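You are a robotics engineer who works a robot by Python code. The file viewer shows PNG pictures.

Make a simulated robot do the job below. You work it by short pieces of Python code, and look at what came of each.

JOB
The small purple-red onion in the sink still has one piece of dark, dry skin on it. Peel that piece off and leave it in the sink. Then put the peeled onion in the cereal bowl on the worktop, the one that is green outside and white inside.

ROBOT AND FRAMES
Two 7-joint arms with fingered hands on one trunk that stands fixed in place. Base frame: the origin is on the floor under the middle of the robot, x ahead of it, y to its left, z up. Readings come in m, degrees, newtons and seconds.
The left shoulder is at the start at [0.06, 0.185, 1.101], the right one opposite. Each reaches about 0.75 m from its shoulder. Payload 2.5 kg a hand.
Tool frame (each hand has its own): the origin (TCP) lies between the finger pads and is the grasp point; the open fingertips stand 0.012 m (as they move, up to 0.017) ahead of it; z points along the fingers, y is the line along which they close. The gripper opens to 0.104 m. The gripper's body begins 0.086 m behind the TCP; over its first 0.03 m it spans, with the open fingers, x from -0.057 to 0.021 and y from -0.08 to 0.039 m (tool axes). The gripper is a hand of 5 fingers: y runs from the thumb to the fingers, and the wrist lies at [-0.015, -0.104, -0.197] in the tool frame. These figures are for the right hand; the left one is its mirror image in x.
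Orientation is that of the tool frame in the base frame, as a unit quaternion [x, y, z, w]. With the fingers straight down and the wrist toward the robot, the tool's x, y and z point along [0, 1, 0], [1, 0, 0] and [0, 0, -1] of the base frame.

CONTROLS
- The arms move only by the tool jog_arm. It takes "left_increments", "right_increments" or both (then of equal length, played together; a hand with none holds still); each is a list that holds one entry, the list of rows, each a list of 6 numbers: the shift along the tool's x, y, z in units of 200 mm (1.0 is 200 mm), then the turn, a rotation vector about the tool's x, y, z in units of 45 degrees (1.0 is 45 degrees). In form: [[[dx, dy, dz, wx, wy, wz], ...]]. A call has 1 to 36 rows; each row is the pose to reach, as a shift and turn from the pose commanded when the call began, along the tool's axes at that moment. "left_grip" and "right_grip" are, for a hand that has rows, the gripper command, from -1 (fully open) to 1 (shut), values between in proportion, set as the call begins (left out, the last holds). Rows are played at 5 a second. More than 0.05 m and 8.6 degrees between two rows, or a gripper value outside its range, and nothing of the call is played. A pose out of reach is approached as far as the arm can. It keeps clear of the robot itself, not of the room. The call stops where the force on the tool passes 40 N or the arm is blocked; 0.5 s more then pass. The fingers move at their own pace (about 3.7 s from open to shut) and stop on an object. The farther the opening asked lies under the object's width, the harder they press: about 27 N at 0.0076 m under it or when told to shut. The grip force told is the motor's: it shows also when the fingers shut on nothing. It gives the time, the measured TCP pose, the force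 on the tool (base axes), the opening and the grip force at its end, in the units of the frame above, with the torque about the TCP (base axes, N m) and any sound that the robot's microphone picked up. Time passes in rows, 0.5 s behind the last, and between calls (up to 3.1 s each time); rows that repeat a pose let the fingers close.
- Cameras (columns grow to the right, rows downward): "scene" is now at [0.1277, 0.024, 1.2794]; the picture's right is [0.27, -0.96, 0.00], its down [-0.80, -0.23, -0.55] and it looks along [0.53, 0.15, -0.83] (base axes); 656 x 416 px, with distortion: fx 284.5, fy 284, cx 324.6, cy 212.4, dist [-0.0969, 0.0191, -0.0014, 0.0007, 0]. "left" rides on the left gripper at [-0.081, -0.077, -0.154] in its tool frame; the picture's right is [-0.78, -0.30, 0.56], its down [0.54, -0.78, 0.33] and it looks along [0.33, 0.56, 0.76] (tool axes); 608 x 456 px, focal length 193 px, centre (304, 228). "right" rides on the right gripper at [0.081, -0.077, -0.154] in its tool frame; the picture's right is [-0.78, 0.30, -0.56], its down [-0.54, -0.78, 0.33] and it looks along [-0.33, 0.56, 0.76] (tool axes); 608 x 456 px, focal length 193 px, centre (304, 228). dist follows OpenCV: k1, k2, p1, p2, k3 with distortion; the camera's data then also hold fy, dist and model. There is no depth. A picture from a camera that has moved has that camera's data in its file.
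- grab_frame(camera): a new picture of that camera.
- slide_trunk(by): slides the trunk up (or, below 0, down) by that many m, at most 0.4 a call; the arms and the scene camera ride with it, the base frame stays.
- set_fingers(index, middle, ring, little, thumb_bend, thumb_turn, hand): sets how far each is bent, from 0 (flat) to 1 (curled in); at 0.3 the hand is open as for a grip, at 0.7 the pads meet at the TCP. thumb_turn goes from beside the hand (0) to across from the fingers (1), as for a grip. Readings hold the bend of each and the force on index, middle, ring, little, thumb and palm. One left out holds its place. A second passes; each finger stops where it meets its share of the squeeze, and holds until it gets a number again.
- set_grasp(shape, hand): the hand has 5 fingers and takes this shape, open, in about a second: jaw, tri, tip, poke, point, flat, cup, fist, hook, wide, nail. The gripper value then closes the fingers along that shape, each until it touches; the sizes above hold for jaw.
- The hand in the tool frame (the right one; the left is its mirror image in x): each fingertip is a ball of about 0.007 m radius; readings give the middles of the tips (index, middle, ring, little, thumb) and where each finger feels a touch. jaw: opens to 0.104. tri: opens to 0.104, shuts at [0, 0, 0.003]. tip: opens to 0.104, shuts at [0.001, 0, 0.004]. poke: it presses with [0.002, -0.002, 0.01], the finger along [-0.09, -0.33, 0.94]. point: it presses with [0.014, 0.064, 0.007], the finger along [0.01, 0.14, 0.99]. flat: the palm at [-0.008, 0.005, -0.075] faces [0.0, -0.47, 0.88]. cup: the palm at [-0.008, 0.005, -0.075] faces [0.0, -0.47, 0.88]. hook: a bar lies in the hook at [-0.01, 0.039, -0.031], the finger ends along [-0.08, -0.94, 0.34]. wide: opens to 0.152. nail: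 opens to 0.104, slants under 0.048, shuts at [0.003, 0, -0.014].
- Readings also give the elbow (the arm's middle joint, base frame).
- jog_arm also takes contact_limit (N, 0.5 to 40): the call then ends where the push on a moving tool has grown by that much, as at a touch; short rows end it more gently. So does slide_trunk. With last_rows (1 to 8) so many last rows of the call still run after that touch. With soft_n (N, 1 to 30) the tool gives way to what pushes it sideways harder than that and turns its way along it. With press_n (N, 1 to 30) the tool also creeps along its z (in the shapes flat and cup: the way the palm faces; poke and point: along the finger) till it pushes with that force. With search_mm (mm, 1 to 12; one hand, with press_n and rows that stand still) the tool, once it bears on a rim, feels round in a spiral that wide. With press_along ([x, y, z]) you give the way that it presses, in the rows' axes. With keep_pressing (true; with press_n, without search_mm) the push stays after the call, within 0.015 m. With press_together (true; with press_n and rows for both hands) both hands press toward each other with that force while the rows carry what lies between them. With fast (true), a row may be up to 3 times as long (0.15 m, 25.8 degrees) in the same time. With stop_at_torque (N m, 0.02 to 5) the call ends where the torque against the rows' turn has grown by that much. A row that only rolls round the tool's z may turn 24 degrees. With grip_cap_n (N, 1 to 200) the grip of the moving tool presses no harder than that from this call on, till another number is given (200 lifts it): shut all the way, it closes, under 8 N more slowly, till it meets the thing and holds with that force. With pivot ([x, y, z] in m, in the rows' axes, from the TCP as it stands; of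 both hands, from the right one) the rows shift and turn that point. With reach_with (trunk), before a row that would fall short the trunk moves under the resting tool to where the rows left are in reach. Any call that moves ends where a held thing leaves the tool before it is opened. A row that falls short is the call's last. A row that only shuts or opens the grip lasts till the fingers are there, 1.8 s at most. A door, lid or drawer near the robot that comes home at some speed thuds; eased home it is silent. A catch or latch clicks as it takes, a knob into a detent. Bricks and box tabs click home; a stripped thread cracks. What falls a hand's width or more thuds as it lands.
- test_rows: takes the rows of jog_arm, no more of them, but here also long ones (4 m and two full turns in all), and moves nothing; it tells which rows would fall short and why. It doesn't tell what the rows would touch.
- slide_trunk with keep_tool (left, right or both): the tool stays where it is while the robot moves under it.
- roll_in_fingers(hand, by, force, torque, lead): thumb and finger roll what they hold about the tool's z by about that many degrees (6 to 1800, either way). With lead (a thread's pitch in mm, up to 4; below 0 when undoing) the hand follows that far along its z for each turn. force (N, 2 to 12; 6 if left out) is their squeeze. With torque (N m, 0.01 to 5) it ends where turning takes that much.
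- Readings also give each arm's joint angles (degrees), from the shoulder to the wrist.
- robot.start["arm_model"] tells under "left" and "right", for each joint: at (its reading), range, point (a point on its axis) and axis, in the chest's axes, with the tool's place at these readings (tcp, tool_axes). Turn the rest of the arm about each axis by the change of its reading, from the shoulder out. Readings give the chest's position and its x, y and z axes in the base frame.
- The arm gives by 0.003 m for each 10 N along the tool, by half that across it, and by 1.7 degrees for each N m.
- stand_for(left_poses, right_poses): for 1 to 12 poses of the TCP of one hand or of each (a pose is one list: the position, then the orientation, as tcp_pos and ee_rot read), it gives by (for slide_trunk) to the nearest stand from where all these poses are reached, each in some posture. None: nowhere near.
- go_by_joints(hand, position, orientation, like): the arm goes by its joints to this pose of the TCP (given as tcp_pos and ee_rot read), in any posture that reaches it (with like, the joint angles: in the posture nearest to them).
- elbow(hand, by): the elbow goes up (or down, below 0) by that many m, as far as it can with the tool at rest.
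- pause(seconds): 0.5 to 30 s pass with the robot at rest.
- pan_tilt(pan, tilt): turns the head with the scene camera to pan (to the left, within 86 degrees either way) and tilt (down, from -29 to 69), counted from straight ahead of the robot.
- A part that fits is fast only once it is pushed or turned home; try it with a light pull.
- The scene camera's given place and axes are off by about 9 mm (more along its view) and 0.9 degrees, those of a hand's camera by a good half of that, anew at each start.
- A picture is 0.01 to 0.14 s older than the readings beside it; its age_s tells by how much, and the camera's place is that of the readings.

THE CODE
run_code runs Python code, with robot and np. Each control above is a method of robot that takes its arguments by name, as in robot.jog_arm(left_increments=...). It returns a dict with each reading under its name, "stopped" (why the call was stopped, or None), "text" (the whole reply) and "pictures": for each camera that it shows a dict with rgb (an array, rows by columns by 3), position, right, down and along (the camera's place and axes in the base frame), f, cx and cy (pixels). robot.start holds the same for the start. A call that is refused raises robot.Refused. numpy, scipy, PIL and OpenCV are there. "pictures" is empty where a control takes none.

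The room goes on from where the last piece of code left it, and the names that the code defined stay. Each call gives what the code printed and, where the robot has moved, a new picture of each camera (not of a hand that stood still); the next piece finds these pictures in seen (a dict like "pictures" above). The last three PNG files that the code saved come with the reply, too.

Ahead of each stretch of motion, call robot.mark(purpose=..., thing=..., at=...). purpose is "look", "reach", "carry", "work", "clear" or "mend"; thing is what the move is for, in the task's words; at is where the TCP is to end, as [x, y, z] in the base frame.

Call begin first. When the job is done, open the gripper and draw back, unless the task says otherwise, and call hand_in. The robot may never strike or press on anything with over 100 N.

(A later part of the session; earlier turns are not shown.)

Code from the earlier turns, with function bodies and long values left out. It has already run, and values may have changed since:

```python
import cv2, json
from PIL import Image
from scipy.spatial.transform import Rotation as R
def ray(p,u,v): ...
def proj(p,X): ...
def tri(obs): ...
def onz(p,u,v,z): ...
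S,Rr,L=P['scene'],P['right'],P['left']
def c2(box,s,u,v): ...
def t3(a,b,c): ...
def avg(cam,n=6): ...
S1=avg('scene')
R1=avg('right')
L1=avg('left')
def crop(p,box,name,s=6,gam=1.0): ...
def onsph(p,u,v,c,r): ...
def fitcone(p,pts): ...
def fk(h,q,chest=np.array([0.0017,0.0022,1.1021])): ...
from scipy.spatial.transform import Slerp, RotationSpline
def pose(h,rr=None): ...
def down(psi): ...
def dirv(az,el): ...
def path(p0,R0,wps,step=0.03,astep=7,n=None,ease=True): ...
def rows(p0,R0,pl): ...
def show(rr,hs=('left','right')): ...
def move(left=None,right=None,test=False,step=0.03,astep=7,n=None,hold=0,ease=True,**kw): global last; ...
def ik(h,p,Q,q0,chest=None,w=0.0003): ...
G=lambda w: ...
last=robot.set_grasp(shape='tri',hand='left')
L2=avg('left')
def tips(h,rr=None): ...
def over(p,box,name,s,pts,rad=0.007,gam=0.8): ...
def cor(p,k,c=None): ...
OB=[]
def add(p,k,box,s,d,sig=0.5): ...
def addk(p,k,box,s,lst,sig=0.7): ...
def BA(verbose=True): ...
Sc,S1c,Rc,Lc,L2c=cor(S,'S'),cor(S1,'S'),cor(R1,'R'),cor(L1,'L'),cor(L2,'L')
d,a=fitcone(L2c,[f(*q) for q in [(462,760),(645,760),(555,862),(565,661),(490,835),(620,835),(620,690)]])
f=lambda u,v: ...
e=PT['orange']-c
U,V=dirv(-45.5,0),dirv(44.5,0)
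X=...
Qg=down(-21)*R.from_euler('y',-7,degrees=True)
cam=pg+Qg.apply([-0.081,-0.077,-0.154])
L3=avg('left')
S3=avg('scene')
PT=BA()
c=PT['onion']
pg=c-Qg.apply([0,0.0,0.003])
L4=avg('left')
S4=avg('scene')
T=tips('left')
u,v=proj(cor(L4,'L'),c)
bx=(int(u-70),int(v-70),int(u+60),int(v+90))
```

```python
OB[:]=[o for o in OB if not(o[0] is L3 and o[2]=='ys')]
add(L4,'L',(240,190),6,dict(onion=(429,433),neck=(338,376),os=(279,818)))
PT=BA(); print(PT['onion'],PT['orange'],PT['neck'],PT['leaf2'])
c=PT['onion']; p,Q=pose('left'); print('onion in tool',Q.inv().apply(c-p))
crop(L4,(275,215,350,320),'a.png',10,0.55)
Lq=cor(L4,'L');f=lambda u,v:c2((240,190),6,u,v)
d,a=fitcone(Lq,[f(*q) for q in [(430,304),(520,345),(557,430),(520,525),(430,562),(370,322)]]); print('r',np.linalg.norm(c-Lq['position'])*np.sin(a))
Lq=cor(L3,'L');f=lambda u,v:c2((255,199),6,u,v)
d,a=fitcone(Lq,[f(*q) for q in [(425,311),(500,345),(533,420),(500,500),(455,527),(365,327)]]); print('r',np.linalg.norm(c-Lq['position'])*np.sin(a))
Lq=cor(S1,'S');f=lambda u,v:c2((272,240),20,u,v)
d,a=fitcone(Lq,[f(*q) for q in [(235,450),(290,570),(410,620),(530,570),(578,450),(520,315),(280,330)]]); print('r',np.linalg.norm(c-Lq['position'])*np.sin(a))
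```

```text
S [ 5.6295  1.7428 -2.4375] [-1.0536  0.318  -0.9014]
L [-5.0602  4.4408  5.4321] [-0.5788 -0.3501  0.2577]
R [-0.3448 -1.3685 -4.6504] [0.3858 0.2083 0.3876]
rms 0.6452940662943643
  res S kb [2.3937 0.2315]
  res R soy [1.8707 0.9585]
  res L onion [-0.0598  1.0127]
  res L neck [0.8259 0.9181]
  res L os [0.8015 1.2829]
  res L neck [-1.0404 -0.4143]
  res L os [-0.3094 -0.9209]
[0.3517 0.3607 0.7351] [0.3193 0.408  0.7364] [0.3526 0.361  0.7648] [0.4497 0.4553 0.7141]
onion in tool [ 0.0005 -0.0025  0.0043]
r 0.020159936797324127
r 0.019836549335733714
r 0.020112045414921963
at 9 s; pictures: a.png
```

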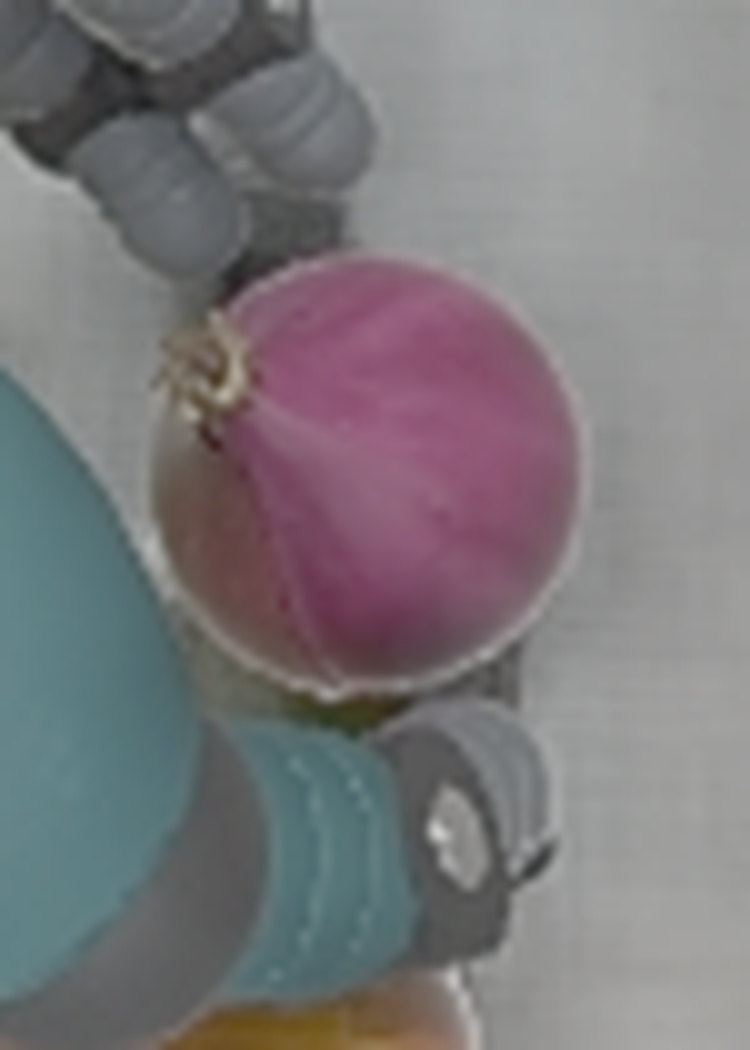

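```python
pg=c-Qg.apply([0,0.0002,0.0028])
move(left=[(pg,Qg)],n=2,hold=4,left_grip=1,grip_cap_n=14)
print(last['text'])
L5=avg('left'); rL5=last
crop(L5,(275,215,350,320),'a.png',10,0.55)
```

```text
t 11.0 stopped None {}
left {'tcp_pos': [0.3509, 0.361, 0.7389], 'ee_rot': [0.823, 0.565, -0.049, 0.033], 'contact_force': [-0.6, -0.2, 1.5], 'mean force': [0.13, -0.11, 0.52], 'torque': [-0.01, -0.02, 0.0], 'grip_width': 0.0328, 'grasp_force': 13.6, 'shape': 'tri', 'bend': [0.58, 0.58, 0.98, 0.99, 0.56, 1.0], 'finger forces': [6.6, 5.8, 0.0, 0.1, 12.1, 0.0], 'fingertips': [[-0.0085, 0.0228, 0.004], [0.0091, 0.0235, 0.004], [0.0251, -0.0072, -0.0599], [0.0363, -0.0072, -0.0659], [-0.0003, -0.0247, 0.0033]], 'touch': [[-0.007, 0.018, 0.0047], [0.0073, 0.0183, 0.0054], None, None, [-0.0001, -0.0199, 0.0038]], 'joint angles': [66.0, 92.4, -104.4, 102.2, 115.1, -19.1, -34.9], 'elbow': [0.0676, 0.4573, 1.0911]}
time: 11.0
left_tcp_pos: [0.3509, 0.361, 0.7389]
left_ee_rot: [0.823, 0.565, -0.049, 0.033]
left_contact_force: [-0.6, -0.2, 1.5]
left_mean force: [0.13, -0.11, 0.52]
left_torque: [-0.01, -0.02, 0.0]
left_grip_width: 0.0328
left_grasp_force: 13.6
left_shape: tri
left_bend: [0.58, 0.58, 0.98, 0.99, 0.56, 1.0]
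left_finger forces: [6.6, 5.8, 0.0, 0.1, 12.1, 0.0]
left_fingertips: [[-0.0085, 0.0228, 0.004], [0.0091, 0.0235, 0.004], [0.0251, -0.0072, -0.0599], [0.0363, -0.0072, -0.0659], [-0.0003, -0.0247, 0.0033]]
left_touch: [[-0.007, 0.018, 0.0047], [0.0073, 0.0183, 0.0054], -, -, [-0.0001, -0.0199, 0.0038]]
left_joint angles: [66.0, 92.4, -104.4, 102.2, 115.1, -19.1, -34.9]
left_elbow: [0.0676, 0.4573, 1.0911]
right_tcp_pos: [0.376, 0.0627, 1.166]
right_ee_rot: [0.707, 0.707, -0.001, 0.0]
right_contact_force: [0.3, 0.1, 0.3]
right_mean force: [0.09, -0.01, -0.1]
right_torque: [0.03, 0.0, -0.01]
right_grip_width: 0.1038
right_grasp_force: 0.0
right_shape: jaw
right_bend: [0.3, 0.3, 0.3, 0.3, 0.3, 0.97]
right_finger forces: [0.0, 0.0, 0.1, 0.0, 0.0, 0.0]
right_fingertips: [[0.0063, 0.0588, 0.0026], [-0.0115, 0.0583, 0.0043], [-0.0281, 0.0593, -0.0001], [-0.0435, 0.057, -0.0188], [-0.0001, -0.0594, 0.0019]]
right_joint angles: [133.3, 7.1, -80.0, 87.5, -84.2, 100.9, -98.5]
right_elbow: [0.2546, -0.198, 1.2874]
left joints allow a turn about the tool's z of: [0.0, 0.0]
trunk travel left (down, up): [-0.656, 0.194]
chest position: [0.0041, 0.0021, 1.1017]
chest axes: [[1.0, 0.0, -0.0026], [0.0, 1.0, -0.0022], [0.0026, 0.0022, 1.0]]
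head pan, tilt: [42.0, 45.1]
at 11 s; pictures: scene, left, a.png
```

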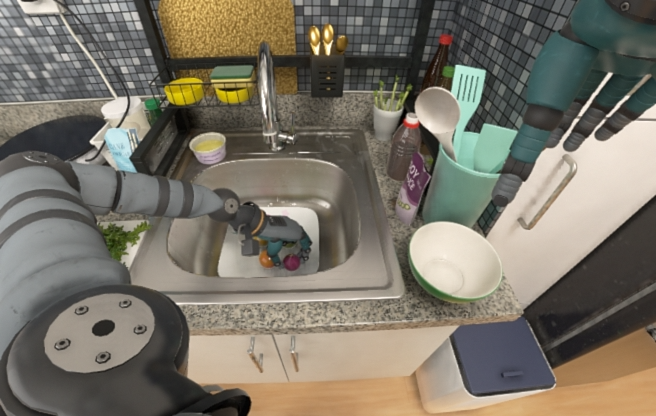

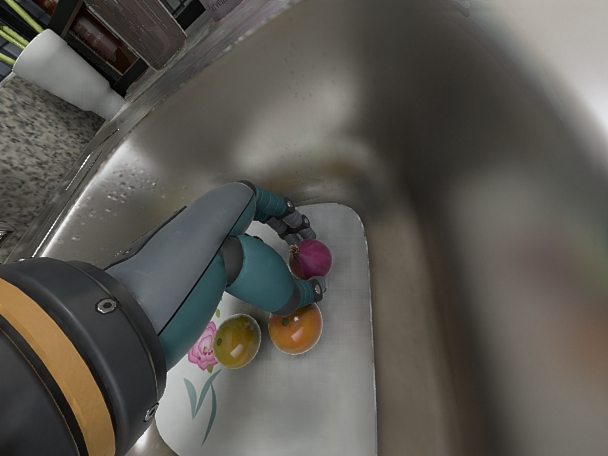

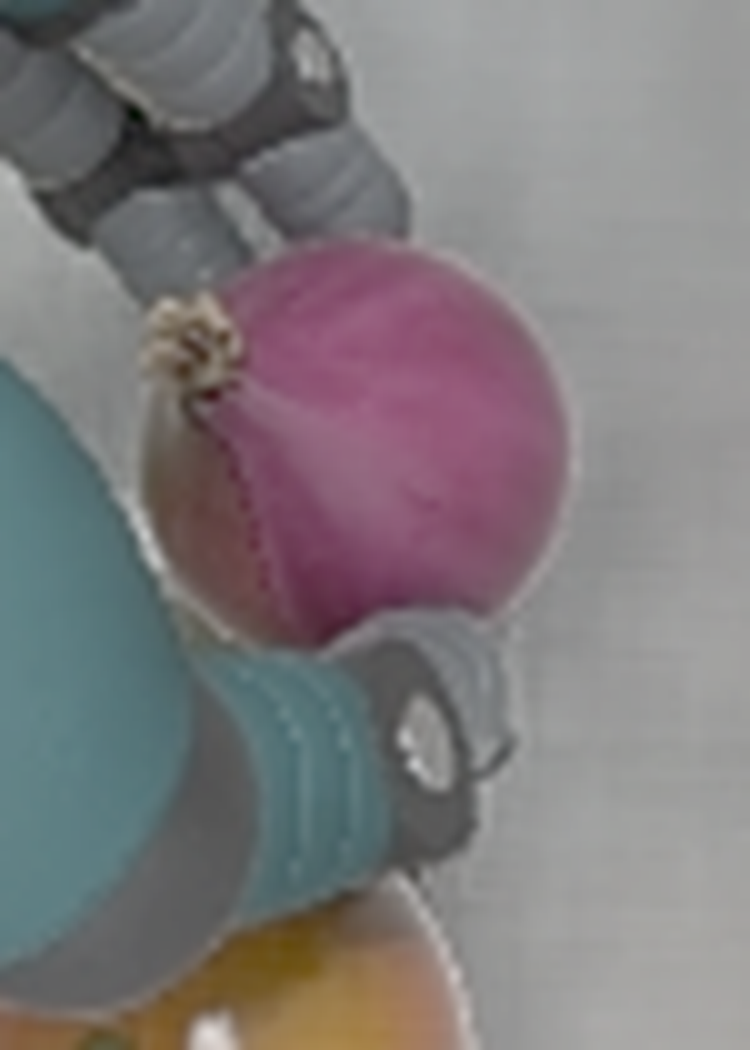

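```python
def frame(z,xh=None,yh=None):
    z=np.array(z,float); z/=np.linalg.norm(z)
    if xh is not None:
        x=np.array(xh,float); x=x-z*(x@z); x/=np.linalg.norm(x); y=np.cross(z,x)
    else:
        y=np.array(yh,float); y=y-z*(y@z); y/=np.linalg.norm(y); x=np.cross(y,z)
    return R.from_matrix(np.stack([x,y,z],1))
pP=np.array([0.345,0.29,0.96]); QP=frame(dirv(-35,-8),xh=dirv(-120,40))
print(QP.as_matrix())
p0,Q0=pose('left')
Qm=Slerp([0,1],R.concatenate([Q0,QP]))
print(np.degrees((Q0.inv()*QP).as_rotvec()))
wpL=[(p0+[0,0,0.05],Q0),(np.array([0.348,0.335,0.88]),Qm(0.1)),(np.array([0.345,0.305,0.95]),Qm(0.45)),(pP,QP)]
spout=np.array([0.392,0.435,1.0])
def dsp(X): return np.hypot(np.linalg.norm(X[:2]-spout[:2]),max(0,spout[2]-X[2]))
q=np.array(last['left_joint angles'])
for p,Q in path(p0,Q0,wpL):
    q,e=ik('left',p,Q,q); pts=fk('left',q)[2]; cam=p+Q.apply([-0.081,-0.077,-0.154]); 
    body=p+Q.apply([[0.057,-0.05,-0.11],[0.057,0.04,-0.08],[-0.02,-0.08,-0.1],[0.03,-0.03,-0.16]])
    print(p,q.round(0),round(e,3),'el',pts[3],'wr',pts[5],round(dsp(pts[5]),3),'cam z,v',cam[2].round(3),(cam@V).round(3),round(min(map(dsp,body)),3))
move(left=wpL,test=True)
qr=np.array(last['right_joint angles'])
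for ang in (0,45,90):
    n=QP.apply([np.cos(np.radians(ang)),0,np.sin(np.radians(ang))])
    for roll in (0,90,180,270):
        Q=frame(-n,yh=QP.apply([0,1,0]))*R.from_euler('z',roll,degrees=True); p=pP+n*0.025
        best=min([ik('right',p,Q,np.array(s,float)) for s in (qr,[60,0,-60,60,0,30,0],[60,0,-60,60,-90,30,90],[60,0,-60,60,90,30,-90])],key=lambda x:round(x[1],2))
        print(ang,roll,best[0].round(0),round(best[1],3),'wr',p+Q.apply([-0.015,-0.104,-0.197]),'cam',p+Q.apply([0.081,-0.077,-0.154]))
```

```text
[[-0.3642 -0.4576  0.8112]
 [-0.6769 -0.4682 -0.568 ]
 [ 0.6397 -0.7559 -0.1392]]
[-42.2761  98.4408 124.5413]
[0.3509 0.361  0.7545] [  67.   94. -103.  103.  114.  -22.  -33.] 0.0 el [0.058  0.4555 1.0979] wr [0.2649 0.4342 0.9491] 0.137 cam z,v 0.917 0.415 0.105
[0.3509 0.361  0.7718] [  68.   96. -100.  105.  111.  -25.  -30.] 0.0 el [0.0494 0.4554 1.1023] wr [0.2649 0.4342 0.9663] 0.131 cam z,v 0.934 0.415 0.091
[0.3509 0.361  0.7904] [ 69.  98. -98. 107. 109. -28. -27.] 0.0 el [0.0406 0.4549 1.1064] wr [0.2647 0.4341 0.9849] 0.128 cam z,v 0.953 0.414 0.077
[0.3506 0.3582 0.812 ] [ 70. 101. -95. 111. 107. -31. -27.] 0.0 el [0.0294 0.4537 1.1109] wr [0.2612 0.4299 1.0056] 0.131 cam z,v 0.97 0.408 0.068
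[0.3498 0.3516 0.8361] [ 72. 103. -92. 115. 105. -34. -27.] 0.0 el [0.0182 0.4521 1.115 ] wr [0.2571 0.422  1.0286] 0.136 cam z,v 0.99 0.398 0.069
[0.3489 0.3431 0.8595] [ 73. 106. -89. 119. 104. -37. -26.] 0.0 el [0.0087 0.4503 1.1179] wr [0.2525 0.4124 1.0507] 0.141 cam z,v 1.008 0.387 0.074
[0.3481 0.3359 0.8777] [ 75. 107. -86. 122. 103. -39. -27.] 0.0 el [0.0015 0.4487 1.1195] wr [0.2479 0.4042 1.0673] 0.147 cam z,v 1.021 0.377 0.071
[0.3476 0.3314 0.8896] [ 76. 108. -85. 124. 104. -39. -31.] 0.0 el [-0.005   0.4472  1.1202] wr [0.2423 0.3988 1.0768] 0.154 cam z,v 1.025 0.369 0.074
[0.3471 0.3271 0.9008] [ 77. 110. -84. 126. 104. -39. -37.] 0.0 el [-0.0116  0.4455  1.1203] wr [0.2365 0.3941 1.0851] 0.161 cam z,v 1.027 0.363 0.079
[0.3467 0.3231 0.9114] [ 79. 111. -84. 128. 105. -40. -42.] 0.0 el [-0.018   0.4437  1.1197] wr [0.2306 0.3902 1.0924] 0.168 cam z,v 1.029 0.357 0.084
[0.3462 0.3192 0.9211] [ 80. 112. -84. 129. 107. -40. -49.] 0.0 el [-0.0241  0.4418  1.1184] wr [0.2249 0.387  1.0984] 0.174 cam z,v 1.029 0.354 0.091
[0.3459 0.3157 0.9298] [ 82. 114. -84. 131. 109. -40. -56.] 0.0 el [-0.03    0.44    1.1163] wr [0.2194 0.3848 1.103 ] 0.18 cam z,v 1.027 0.352 0.097
[0.3455 0.3125 0.9372] [ 84. 115. -85. 132. 111. -40. -64.] 0.0 el [-0.0354  0.4382  1.1134] wr [0.2143 0.3836 1.106 ] 0.185 cam z,v 1.025 0.352 0.104
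[0.3452 0.3096 0.9431] [ 86. 116. -86. 132. 113. -41. -72.] 0.0 el [-0.0405  0.4364  1.1097] wr [0.2097 0.3834 1.1074] 0.189 cam z,v 1.021 0.355 0.11
[0.3451 0.3072 0.9474] [ 89. 117. -88. 133. 115. -41. -80.] 0.0 el [-0.045   0.4346  1.1052] wr [0.2057 0.3842 1.107 ] 0.193 cam z,v 1.015 0.359 0.117
[0.345  0.3051 0.9499] [ 91. 118. -90. 133. 118. -42. -90.] 0.0 el [-0.0489  0.4329  1.1001] wr [0.2024 0.386  1.1047] 0.196 cam z,v 1.009 0.365 0.122
[0.345  0.3034 0.9513] [ 93. 119. -92. 133. 120. -43. -99.] 0.0 el [-0.0522  0.4314  1.0945] wr [0.1998 0.3885 1.1014] 0.198 cam z,v 1.001 0.373 0.128
[0.345  0.3016 0.9526] [  96.  119.  -95.  132.  122.  -44. -108.] 0.0 el [-0.0547  0.43    1.0886] wr [0.1979 0.3915 1.0981] 0.199 cam z,v 0.995 0.382 0.134
[0.345  0.3    0.9538] [  98.  120.  -97.  132.  124.  -46. -117.] 0.0 el [-0.0564  0.4288  1.0829] wr [0.1968 0.3949 1.0949] 0.199 cam z,v 0.989 0.393 0.139
[0.345  0.2984 0.9549] [ 100.  120.  -99.  131.  125.  -48. -125.] 0.0 el [-0.0573  0.4279  1.0773] wr [0.1963 0.3986 1.0918] 0.199 cam z,v 0.984 0.404 0.143
[0.345  0.297  0.9559] [ 103.  121. -101.  130.  126.  -50. -133.] 0.0 el [-0.0574  0.4272  1.0722] wr [0.1966 0.4026 1.0889] 0.198 cam z,v 0.98 0.416 0.138
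[0.345  0.2956 0.9568] [ 104.  121. -103.  129.  128.  -52. -141.] 0.0 el [-0.0568  0.4269  1.0677] wr [0.1975 0.4066 1.0863] 0.197 cam z,v 0.977 0.428 0.133
[0.345  0.2944 0.9575] [ 106.  121. -104.  128.  128.  -54. -148.] 0.0 el [-0.0555  0.427   1.0637] wr [0.199  0.4108 1.0839] 0.195 cam z,v 0.975 0.441 0.128
[0.345  0.2934 0.9581] [ 108.  120. -105.  127.  129.  -56. -155.] 0.0 el [-0.0536  0.4273  1.0604] wr [0.201  0.4149 1.0819] 0.192 cam z,v 0.974 0.453 0.123
[0.345  0.2925 0.9586] [ 109.  120. -107.  126.  130.  -58. -162.] 0.0 el [-0.0512  0.4279  1.0577] wr [0.2034 0.419  1.0802] 0.189 cam z,v 0.974 0.466 0.118
[0.345  0.2918 0.9591] [ 110.  120. -108.  124.  130.  -60. -168.] 0.0 el [-0.0484  0.4288  1.0555] wr [0.2062 0.4229 1.0789] 0.186 cam z,v 0.975 0.477 0.114
[0.345  0.2912 0.9594] [ 115.  120. -111.  123.  129.  -64. -172.] 0.0 el [-0.0445  0.4284  1.0457] wr [0.2092 0.4265 1.0779] 0.183 cam z,v 0.976 0.489 0.109
[0.345  0.2907 0.9596] [ 130.  123. -119.  122.  123.  -72. -172.] 0.0 el [-0.0343  0.4217  1.0103] wr [0.2124 0.43   1.0772] 0.18 cam z,v 0.978 0.499 0.105
[0.345  0.2904 0.9598] [ 145.  127. -125.  121.  117.  -82. -172.] 0.0 el [-0.0171  0.4103  0.9731] wr [0.2157 0.4331 1.0767] 0.176 cam z,v 0.98 0.509 0.101
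[0.345  0.2901 0.9599] [ 159.  133. -129.  120.  111.  -94. -172.] 0.0 el [0.0094 0.3929 0.9362] wr [0.2189 0.436  1.0764] 0.173 cam z,v 0.982 0.517 0.098
[0.345 0.29  0.96 ] [ 170.  139. -130.  119.  106. -104. -172.] 0.021 el [0.0386 0.3749 0.9103] wr [0.2215 0.437  1.078 ] 0.171 cam z,v 0.985 0.525 0.095
[0.345 0.29  0.96 ] [ 170.  137. -131.  120.  107. -104. -172.] 0.111 el [0.0394 0.379  0.9144] wr [0.2222 0.4323 1.0851] 0.17 cam z,v 0.988 0.531 0.092
32 left hand would fall short: row 32 (row 32: joint 1, 7 at its end (1 is at the shoulder); short by 0.001 m and 4.0 degrees; another posture of the arm reaches the last pose; with reach_with the robot looks for a place from which the rows are in reach)
left fingertips at the last pose, as now bent (base frame): [[0.341, 0.283, 0.936], [0.334, 0.271, 0.948], [0.29, 0.311, 0.99], [0.282, 0.307, 0.998], [0.358, 0.3, 0.978]]
0 0 [109. -23. -90.  69. -72.  74.  38.] 0.02 wr [0.2996 0.197  1.1827] cam [0.3807 0.1589 1.1214]
0 90 [ 115.   -6. -117.   90. -151.  -18. -156.] 0.001 wr [0.3554 0.0877 1.0989] cam [0.3052 0.0872 1.0026]
0 180 [ 19. -14. -60. 112.  -6. -48.  23.] 0.0 wr [0.2287 0.0825 1.0213] cam [0.1789 0.1788 1.0276]
0 270 [  92.  -23.  -90.   99. -141.   99.   -9.] 0.193 wr [0.1729 0.1918 1.1052] cam [0.2544 0.2505 1.1465]
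45 0 [ 90. -22. -80.  39. -56.  89. -25.] 0.0 wr [0.4503 0.1421 1.1254] cam [0.5041 0.1747 1.0369]
45 90 [  81.  -23. -112.   21. -164.  -93. -154.] 0.154 wr [0.5085 0.1096 0.9926] cam [0.4285 0.1004 0.9197]
45 180 [  72.    6.  -99.   82. -128.  -25. -125.] 0.001 wr [0.38   0.047  0.9517] cam [0.299  0.0901 1.0098]
45 270 [  74.    1.  -78.   99. -126.   56.  -46.] 0.001 wr [0.3219 0.0796 1.0845] cam [0.3746 0.1644 1.127 ]
90 0 [ 81. -23. -90.  23. -33. 101. -64.] 0.838 wr [0.5672 0.2024 1.0173] cam [0.5549 0.2792 0.9415]
90 90 [ 66. -23. -90.  18.   5. 109.  29.] 1.299 wr [0.5698 0.2413 0.8739] cam [0.4812 0.2025 0.8246]
90 180 [  58.  -23.  -91.   17. -162.  -82.  -70.] 0.401 wr [0.483  0.1254 0.8409] cam [0.4255 0.0974 0.9287]
90 270 [  65.  -17.  -61.   35.  -60.   71. -137.] 0.001 wr [0.4803 0.0865 0.9843] cam [0.4992 0.1741 1.0456]
at 11 s; pictures: scene
```

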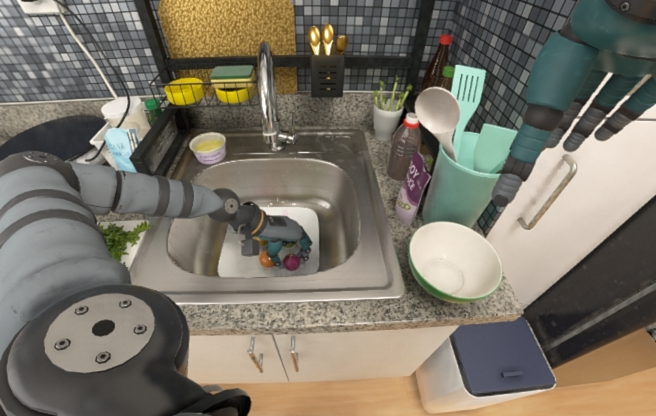

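```python
QP=frame(dirv(-35,-10),xh=dirv(-100,68)); pP=np.array([0.34,0.29,0.96])
print(QP.as_matrix())
Qm=Slerp([0,1],R.concatenate([Q0,QP]))
wpL=[(p0+[0,0,0.05],Q0),(np.array([0.348,0.335,0.88]),Qm(0.1)),(np.array([0.343,0.305,0.95]),Qm(0.5)),(pP,QP)]
t=move(left=wpL,test=True)
if 'every row' in t['text']:
    robot.mark(purpose="carry",thing="onion",at=[float(x) for x in pP])
    move(left=wpL)
    L6=avg('left');S6=avg('scene');R6=avg('right'); r6=last
    p,Q=pose('left'); oc=p+Q.apply([0,0,0.005])
    for im,k,nm in ((S6,'S','a'),(R6,'R','b'),(L6,'L','c')):
        u,v=proj(cor(im,k),oc); bx=(int(u-40),int(v-40),int(u+40),int(v+40)); print(k,bx); crop(im,bx,nm+'.png',11,0.7)
```

```text
[[-0.0609 -0.5878  0.8067]
 [-0.3718 -0.7367 -0.5649]
 [ 0.9263 -0.3344 -0.1736]]
28 every row is in reach
left fingertips at the last pose, as now bent (base frame): [[0.33, 0.274, 0.943], [0.329, 0.267, 0.96], [0.294, 0.321, 0.996], [0.289, 0.32, 1.007], [0.357, 0.307, 0.968]]
t 17.1 stopped None {}
left {'tcp_pos': [0.339, 0.2898, 0.9606], 'ee_rot': [0.678, -0.353, 0.639, 0.085], 'contact_force': [0.0, 0.9, 0.2], 'torque': [0.01, -0.03, -0.04], 'grip_width': 0.0313, 'grasp_force': 14.5, 'shape': 'tri', 'bend': [0.58, 0.58, 1.0, 1.0, 0.57, 1.0], 'finger forces': [6.1, 6.0, 0.0, 0.1, 12.0, 0.0], 'fingertips': [[-0.0094, 0.0214, 0.0032], [0.0089, 0.0218, 0.0043], [0.0249, -0.0046, -0.0661], [0.0369, -0.0048, -0.0703], [-0.0003, -0.0247, 0.0033]], 'touch': [[-0.0079, 0.0177, 0.0049], [0.0078, 0.0182, 0.0048], None, None, [0.0002, -0.0198, 0.0049]], 'joint angles': [144.5, 122.4, -131.5, 107.8, 135.2, -85.2, -172.7], 'elbow': [-0.0067, 0.4221, 0.9832]}
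S (268, 173, 348, 253)
R (38, 198, 118, 278)
L (274, 218, 354, 298)
at 17 s; pictures: scene, left, a.png, b.png, c.png
```

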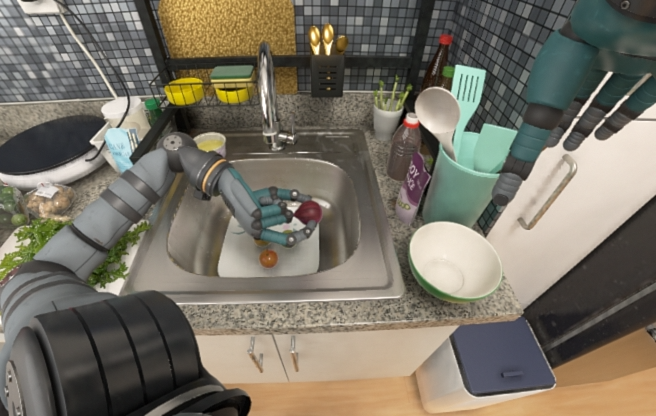

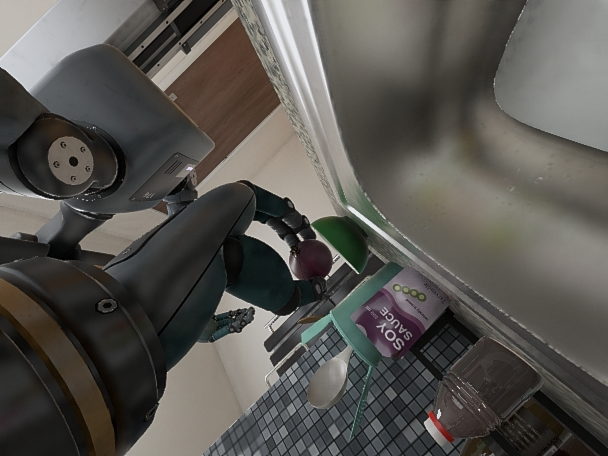

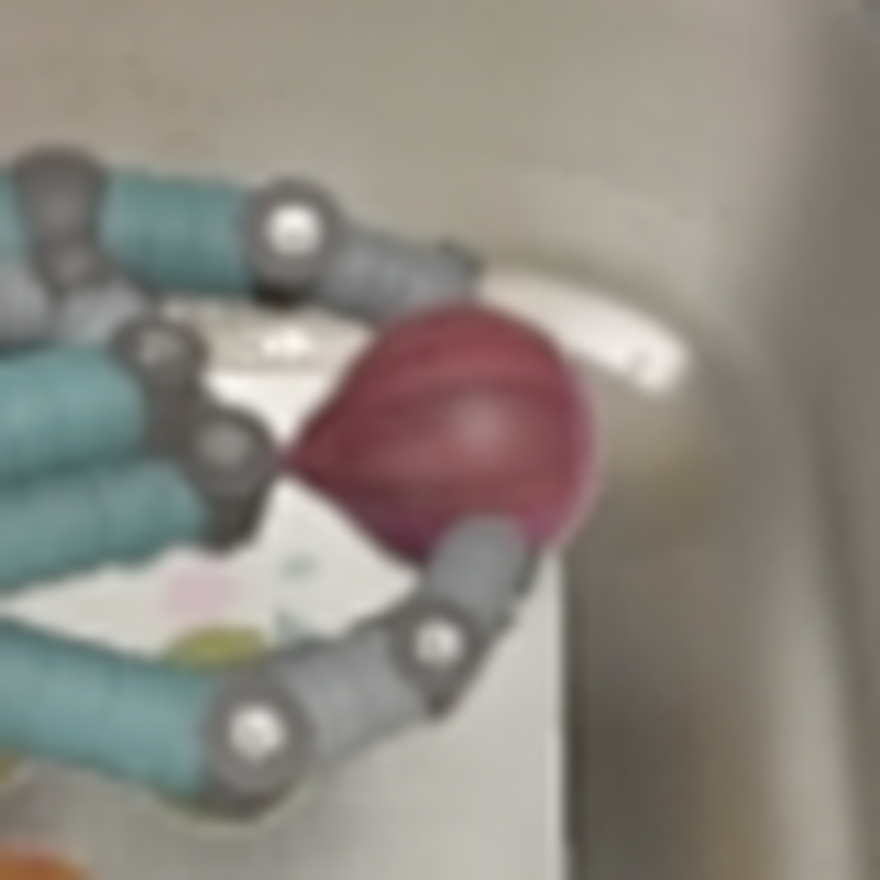

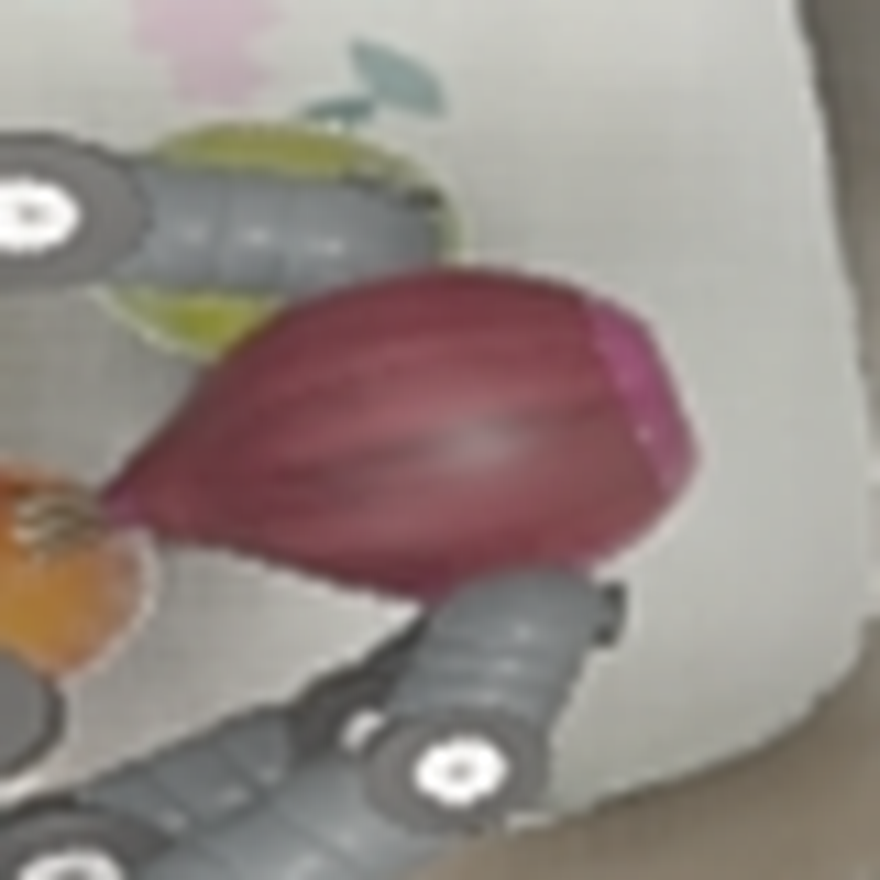

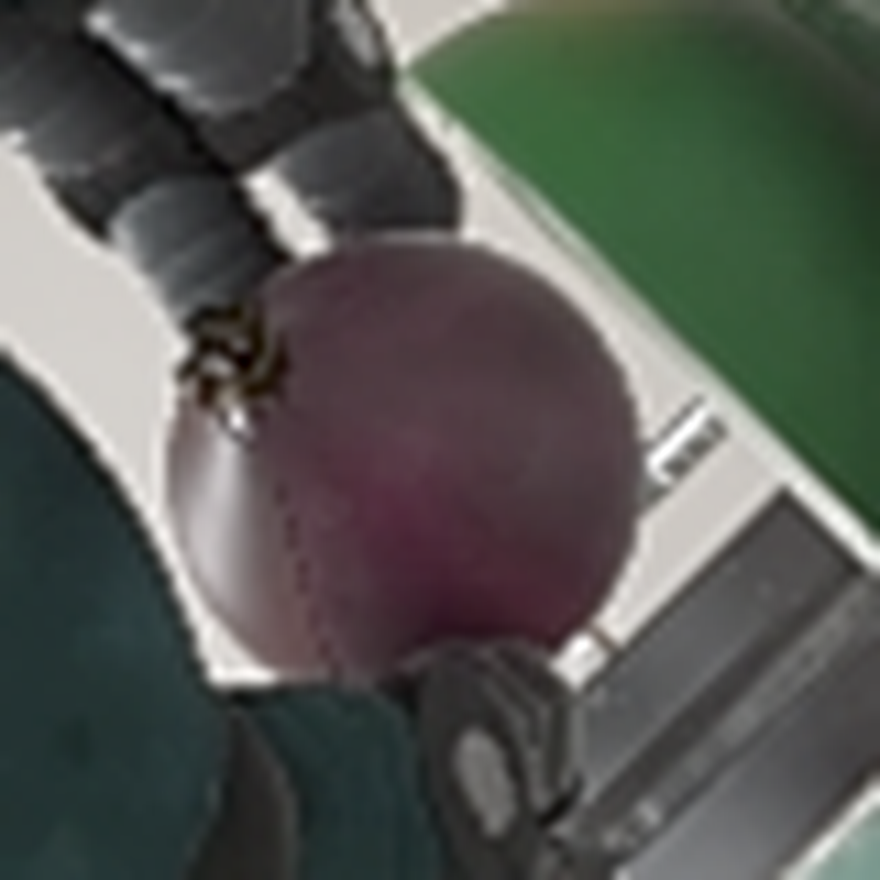

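```python
pL,QL=pose('left',r6)
toL=lambda X:QL.inv().apply(np.array(X)-pL)
frL=lambda X:pL+QL.apply(np.array(X,float))
T=tips('left',r6)
S6c,R6c,L6c=cor(S6,'S'),cor(R6,'R'),cor(L6,'L')
bS,bR,bL=(268,173,348,253),(38,198,118,278),(274,218,354,298)
a=over(S6c,bS,None,11,T);b=over(R6c,bR,None,11,T)
im=Image.new('RGB',(1760,880));im.paste(a,(0,0));im.paste(b,(880,0));im.save('a.png')
def t6(s=None,r=None,l=None):
    ob=[(p,*c2(bb,11,*q)) for p,bb,q in ((S6c,bS,s),(R6c,bR,r),(L6c,bL,l)) if q]
    X,e=tri(ob);return (toL(X)*1000).round(1),e
print('neck',t6((283,465),(108,508),(252,385)))
print('tuft',t6(None,(30,522),(230,358)))
print('thumb pin',t6((294,230),(30,212)))
print('mid dip pin',t6((436,644),(460,770)))
for p in (S6c,R6c,L6c): print(toL(p['position']))
crop(R6,(0,180,130,320),'b.png',7,0.7)
crop(S6,(220,160,340,270),'c.png',8,0.7)
```

```text
neck (array([  1.1,   0.5, -20.9]), [array([ 0.1, -1. ]), array([-0.5,  1.7]), array([1.2, 0.2])])
tuft (array([ -0.1,  -0.3, -26. ]), [array([-0.5,  1.2]), array([1. , 1.5])])
thumb pin (array([  5.8, -33.9, -16.5]), [array([0.2, 0.1]), array([-0.4, -0. ])])
mid dip pin (array([13.9, 36. , -4.9]), [array([0.1, 0.1]), array([-0.3,  0. ])])
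[ 0.4111  0.1863 -0.1   ]
[ 0.3926  0.0068 -0.0139]
[-0.0719 -0.0756 -0.1511]
at 17 s; pictures: a.png, b.png, c.png
```

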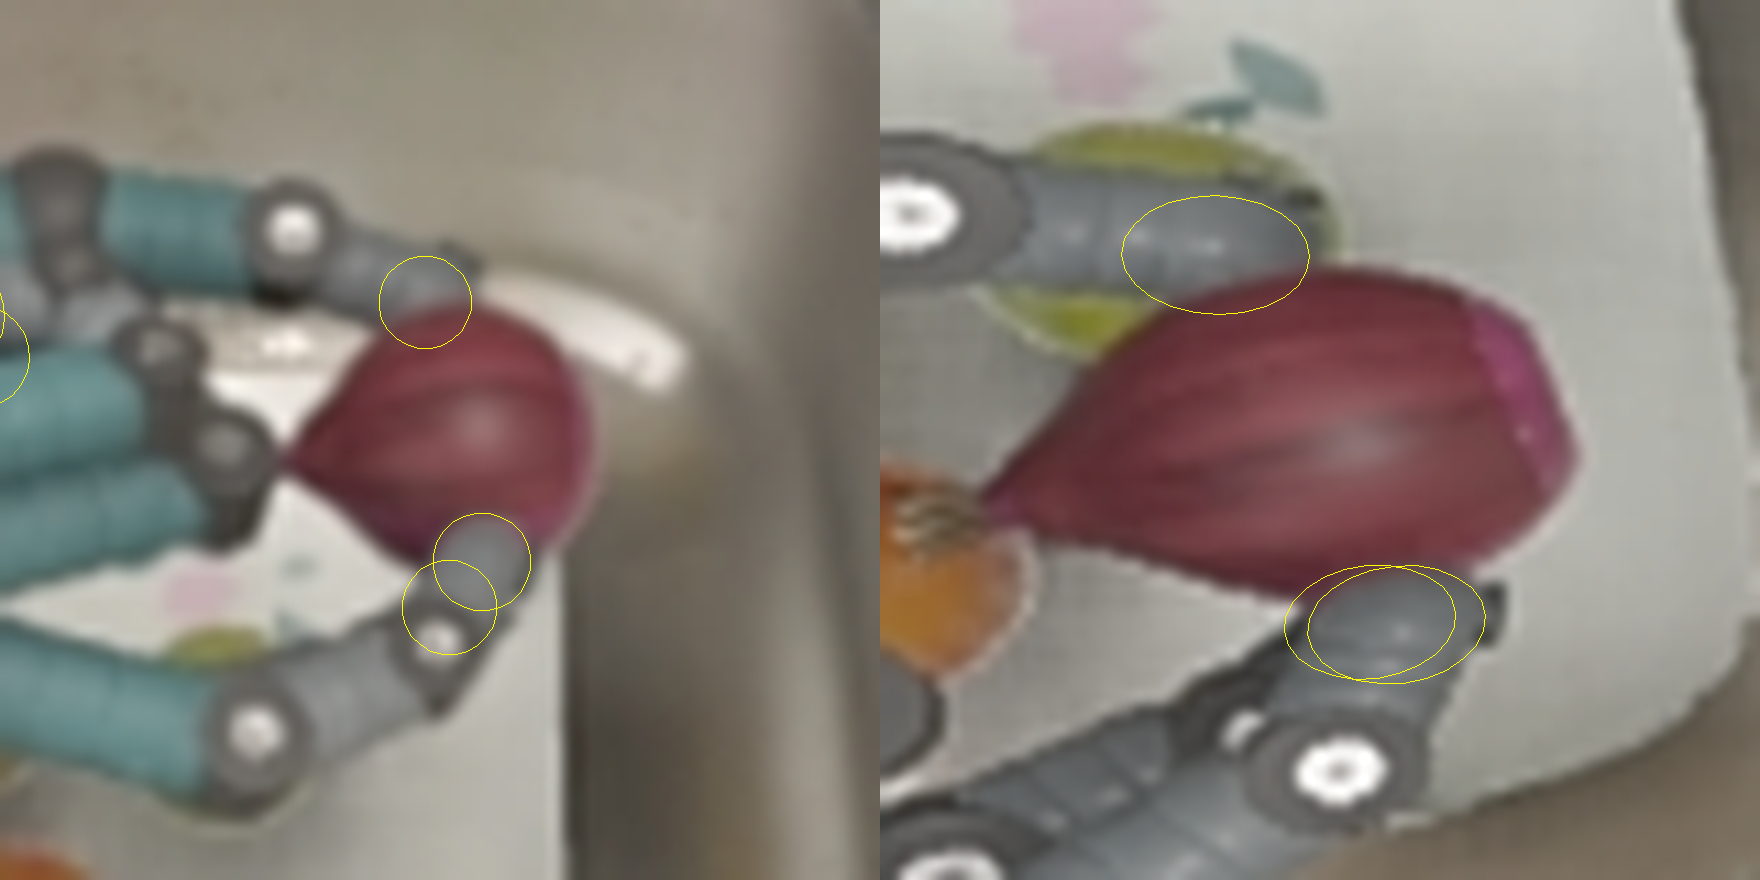

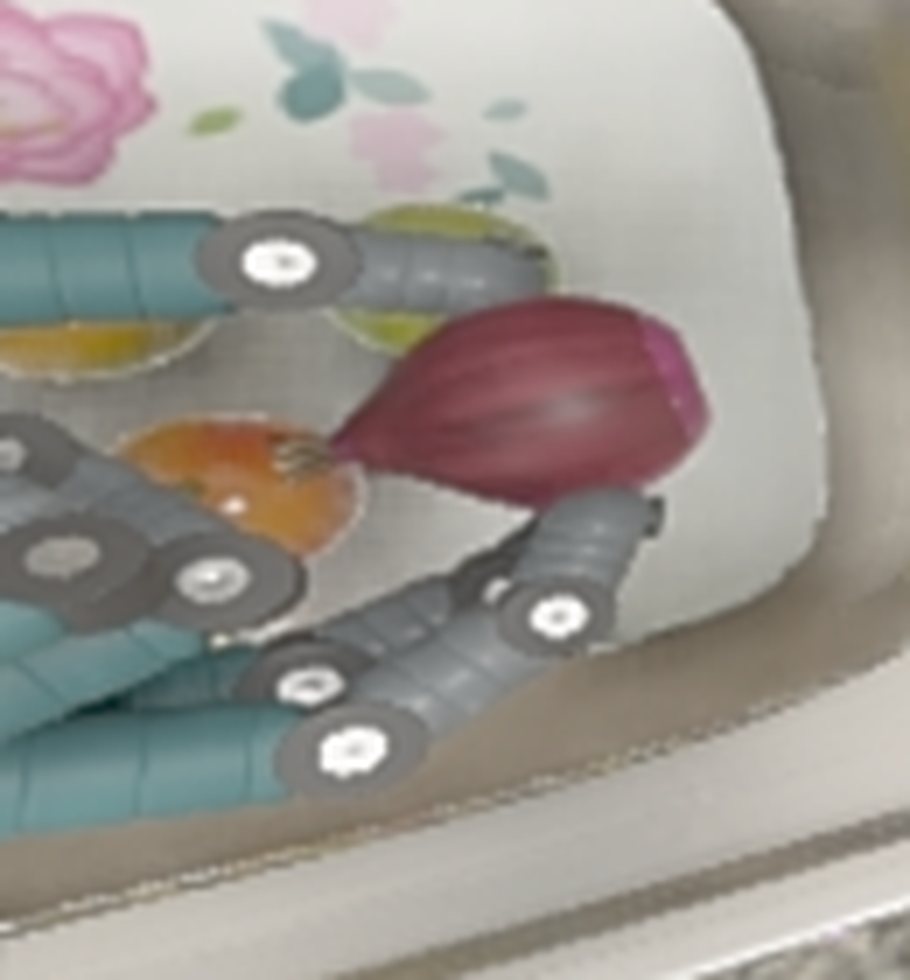

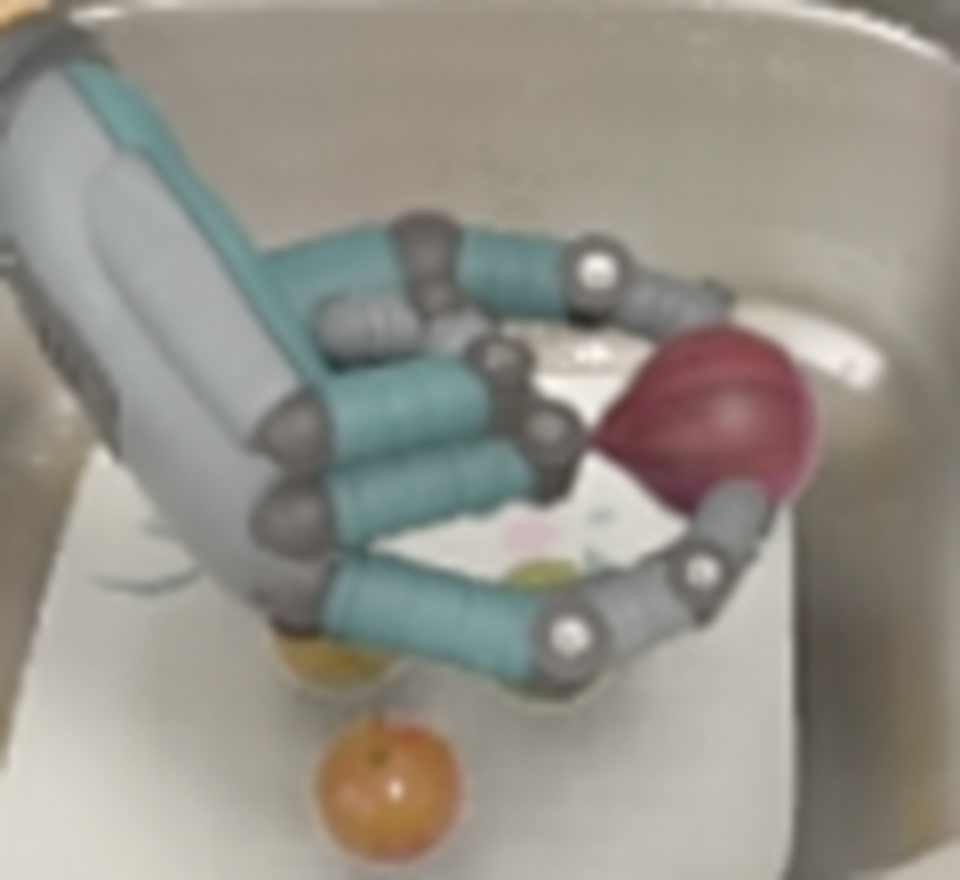

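```python
def virt(p,ctr,xr,half=0.045,N=900,gam=0.7,grid=True,pts=(),rad=0.007):
    n=ctr-p['position']; n/=np.linalg.norm(n); a=np.array(xr)-n*(np.array(xr)@n); a/=np.linalg.norm(a); b=np.cross(n,a)
    g=(np.arange(N)+.5)/N*2*half-half; X=ctr+g[None,:,None]*a+g[:,None,None]*b
    uv=proj(p,X.reshape(-1,3)).reshape(N,N,2).astype(np.float32)
    im=cv2.remap((255*(p['rgb']/255.)**gam).astype(np.uint8),uv[...,0],uv[...,1],cv2.INTER_LANCZOS4)
    sc=N/2/half; D=np.linalg.norm(ctr-p['position'])
    if grid:
        for i in range(-9,10):
            for j in range(-9,10): cv2.circle(im,(int(N/2+i*.01*sc),int(N/2+j*.01*sc)),3 if i==j==0 else 1,(0,255,255),-1)
    for Y in pts:
        e=Y-p['position']; k=D/(e@n); cv2.circle(im,(int(N/2+k*(e@a)*sc),int(N/2+k*(e@b)*sc)),int(rad*k*sc),(255,255,0),1)
    return im
zL=QL.apply([0,0,1])
Image.fromarray(np.hstack([virt(R6c,pL,zL),virt(S6c,pL,zL)])).save('a.png')
print('ring pip',toL(tri([(R6c,*c2((0,180),7,212,578)),(S6c,*c2((220,160),8,550,428))])[0]))
print('little pip',toL(tri([(R6c,*c2((0,180),7,62,557)),(S6c,*c2((220,160),8,497,356))])[0]))
```

```text
ring pip [ 0.0356  0.0145 -0.0351]
little pip [ 0.0488  0.0064 -0.0451]
at 17 s; pictures: a.png
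```

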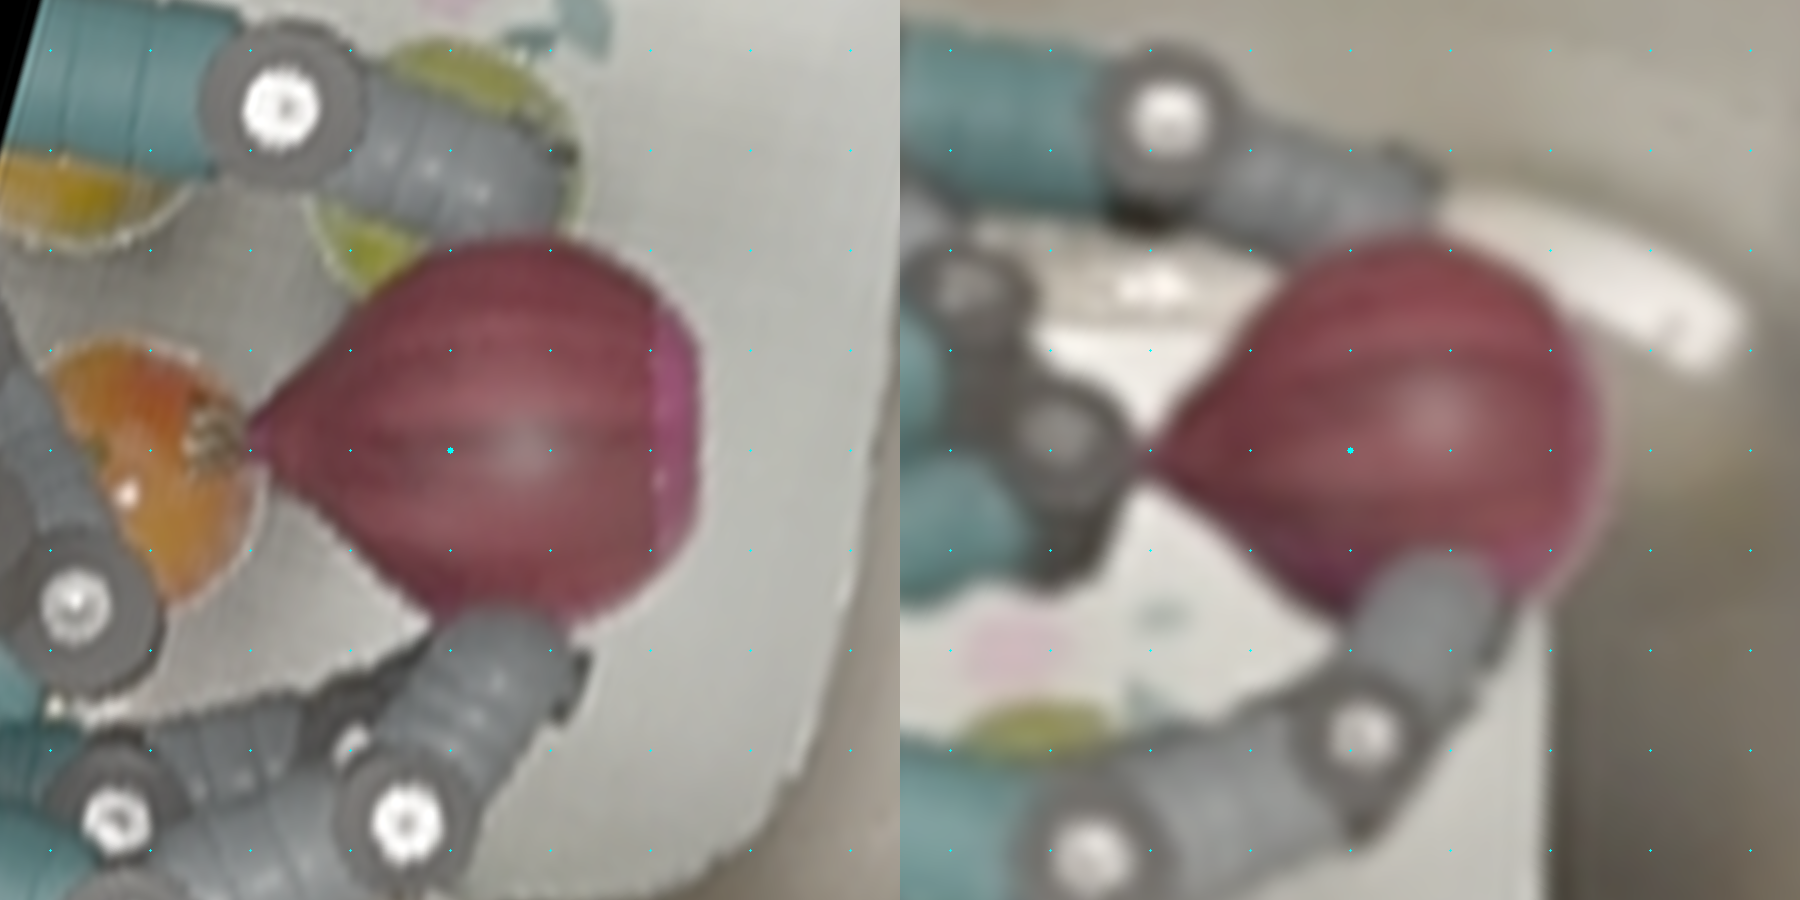

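```python
a0=np.radians(-5.5)
xS=np.array([np.cos(a0),np.sin(a0),0]); yS=np.array([-np.sin(a0),np.cos(a0),0]); zS=np.array([0,0,1.])
oax=np.array([0.0005,-0.0005,0])
nS=xS*np.cos(np.radians(42))+zS*np.sin(np.radians(42))
QR=frame(-QL.apply(nS),yh=-QL.apply(yS))
mid=oax+xS*0.006+zS*0.0212
pR=frL(mid+nS*0.004); pre=frL(mid+nS*0.030)
print(pR,pre,QR.as_matrix())
p0,Q0=pose('right'); Qm=Slerp([0,1],R.concatenate([Q0,QR]))
wpR=[(frL(mid+nS*0.09)+[0,0,0.025],Qm(0.8)),(pre,QR)]
q=np.array(last['right_joint angles'])
for p,Q in path(p0,Q0,wpR):
    q,e=ik('right',p,Q,q); pts=fk('right',q)[2]; cam=p+Q.apply([0.081,-0.077,-0.154])
    print(p,q.round(0),round(e,3),'el',pts[3],'wr',pts[5],'cam',cam)
t=move(right=wpR,test=True)
```

```text
[0.3584 0.2738 0.9658] [0.3723 0.2582 0.9813] [[-0.6057  0.591  -0.5327]
 [ 0.2217  0.7684  0.6004]
 [ 0.7642  0.2456 -0.5965]]
[0.3812 0.0745 1.1624] [ 131.    7.  -79.   87.  -85.   98. -100.] 0.0 el [ 0.2603 -0.1978  1.2832] wr [0.2778 0.0454 1.3603] cam [0.3023 0.1445 1.3208]
[0.3863 0.0883 1.1566] [ 129.    7.  -79.   87.  -86.   94. -101.] 0.0 el [ 0.2679 -0.2004  1.2741] wr [0.2876 0.0419 1.3536] cam [0.3058 0.1443 1.3197]
[0.3913 0.1036 1.1488] [ 125.    8.  -78.   88.  -87.   89. -102.] 0.0 el [ 0.2769 -0.2037  1.2622] wr [0.299  0.0379 1.3433] cam [0.3098 0.1431 1.3162]
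[0.3956 0.12   1.1389] [ 122.    9.  -77.   89.  -88.   83. -104.] 0.0 el [ 0.2868 -0.2073  1.2473] wr [0.3119 0.0338 1.3291] cam [0.3145 0.141  1.3097]
[0.399  0.137  1.1268] [ 117.   10.  -77.   89.  -90.   77. -106.] 0.0 el [ 0.297  -0.2107  1.2293] wr [0.326  0.0301 1.3107] cam [0.3198 0.1381 1.2999]
[0.4014 0.1541 1.1129] [ 112.   10.  -76.   90.  -91.   71. -109.] 0.0 el [ 0.3069 -0.2133  1.2081] wr [0.3412 0.0272 1.2883] cam [0.326  0.1346 1.2866]
[0.403  0.1711 1.0975] [ 107.   10.  -76.   90.  -92.   64. -113.] 0.0 el [ 0.3157 -0.2145  1.1842] wr [0.3573 0.0255 1.2623] cam [0.3332 0.1309 1.2699]
[0.4038 0.1875 1.0811] [ 101.   10.  -75.   90.  -92.   58. -118.] 0.0 el [ 0.3228 -0.2133  1.158 ] wr [0.3739 0.0256 1.2336] cam [0.3413 0.1273 1.2505]
[0.4042 0.203  1.0643] [  95.    9.  -75.   88.  -91.   52. -125.] 0.0 el [ 0.3276 -0.2093  1.1303] wr [0.3907 0.0276 1.2032] cam [0.3502 0.1243 1.2289]
[0.4042 0.2175 1.0476] [  89.    8.  -73.   84.  -88.   48. -135.] 0.0 el [ 0.3296 -0.2019  1.1019] wr [0.4073 0.0315 1.1724] cam [0.3599 0.1221 1.2062]
[0.4019 0.2305 1.0309] [  83.    6.  -72.   81.  -85.   45. -144.] 0.0 el [ 0.3288 -0.1922  1.0756] wr [0.4194 0.0374 1.1427] cam [0.3666 0.122  1.1832]
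[0.3927 0.2416 1.0128] [  78.    4.  -71.   79.  -83.   43. -152.] 0.0 el [ 0.3253 -0.1844  1.051 ] wr [0.4228 0.0439 1.113 ] cam [0.3658 0.1226 1.1589]
[0.3816 0.2508 0.9957] [  73.    2.  -70.   78.  -80.   42. -159.] 0.0 el [ 0.3199 -0.177   1.0287] wr [0.4228 0.0502 1.0855] cam [0.3624 0.1235 1.1358]
[0.3723 0.2582 0.9813] [  69.    1.  -69.   76.  -78.   42. -166.] 0.0 el [ 0.3136 -0.1694  1.0103] wr [0.4226 0.0561 1.0623] cam [0.3598 0.1245 1.1161]
14 every row is in reach
right fingertips at the last pose, as now bent (base frame): [[0.401, 0.305, 0.998], [0.412, 0.303, 0.985], [0.424, 0.296, 0.974], [0.442, 0.28, 0.973], [0.336, 0.213, 0.965]]
at 17 s; pictures: scene
```

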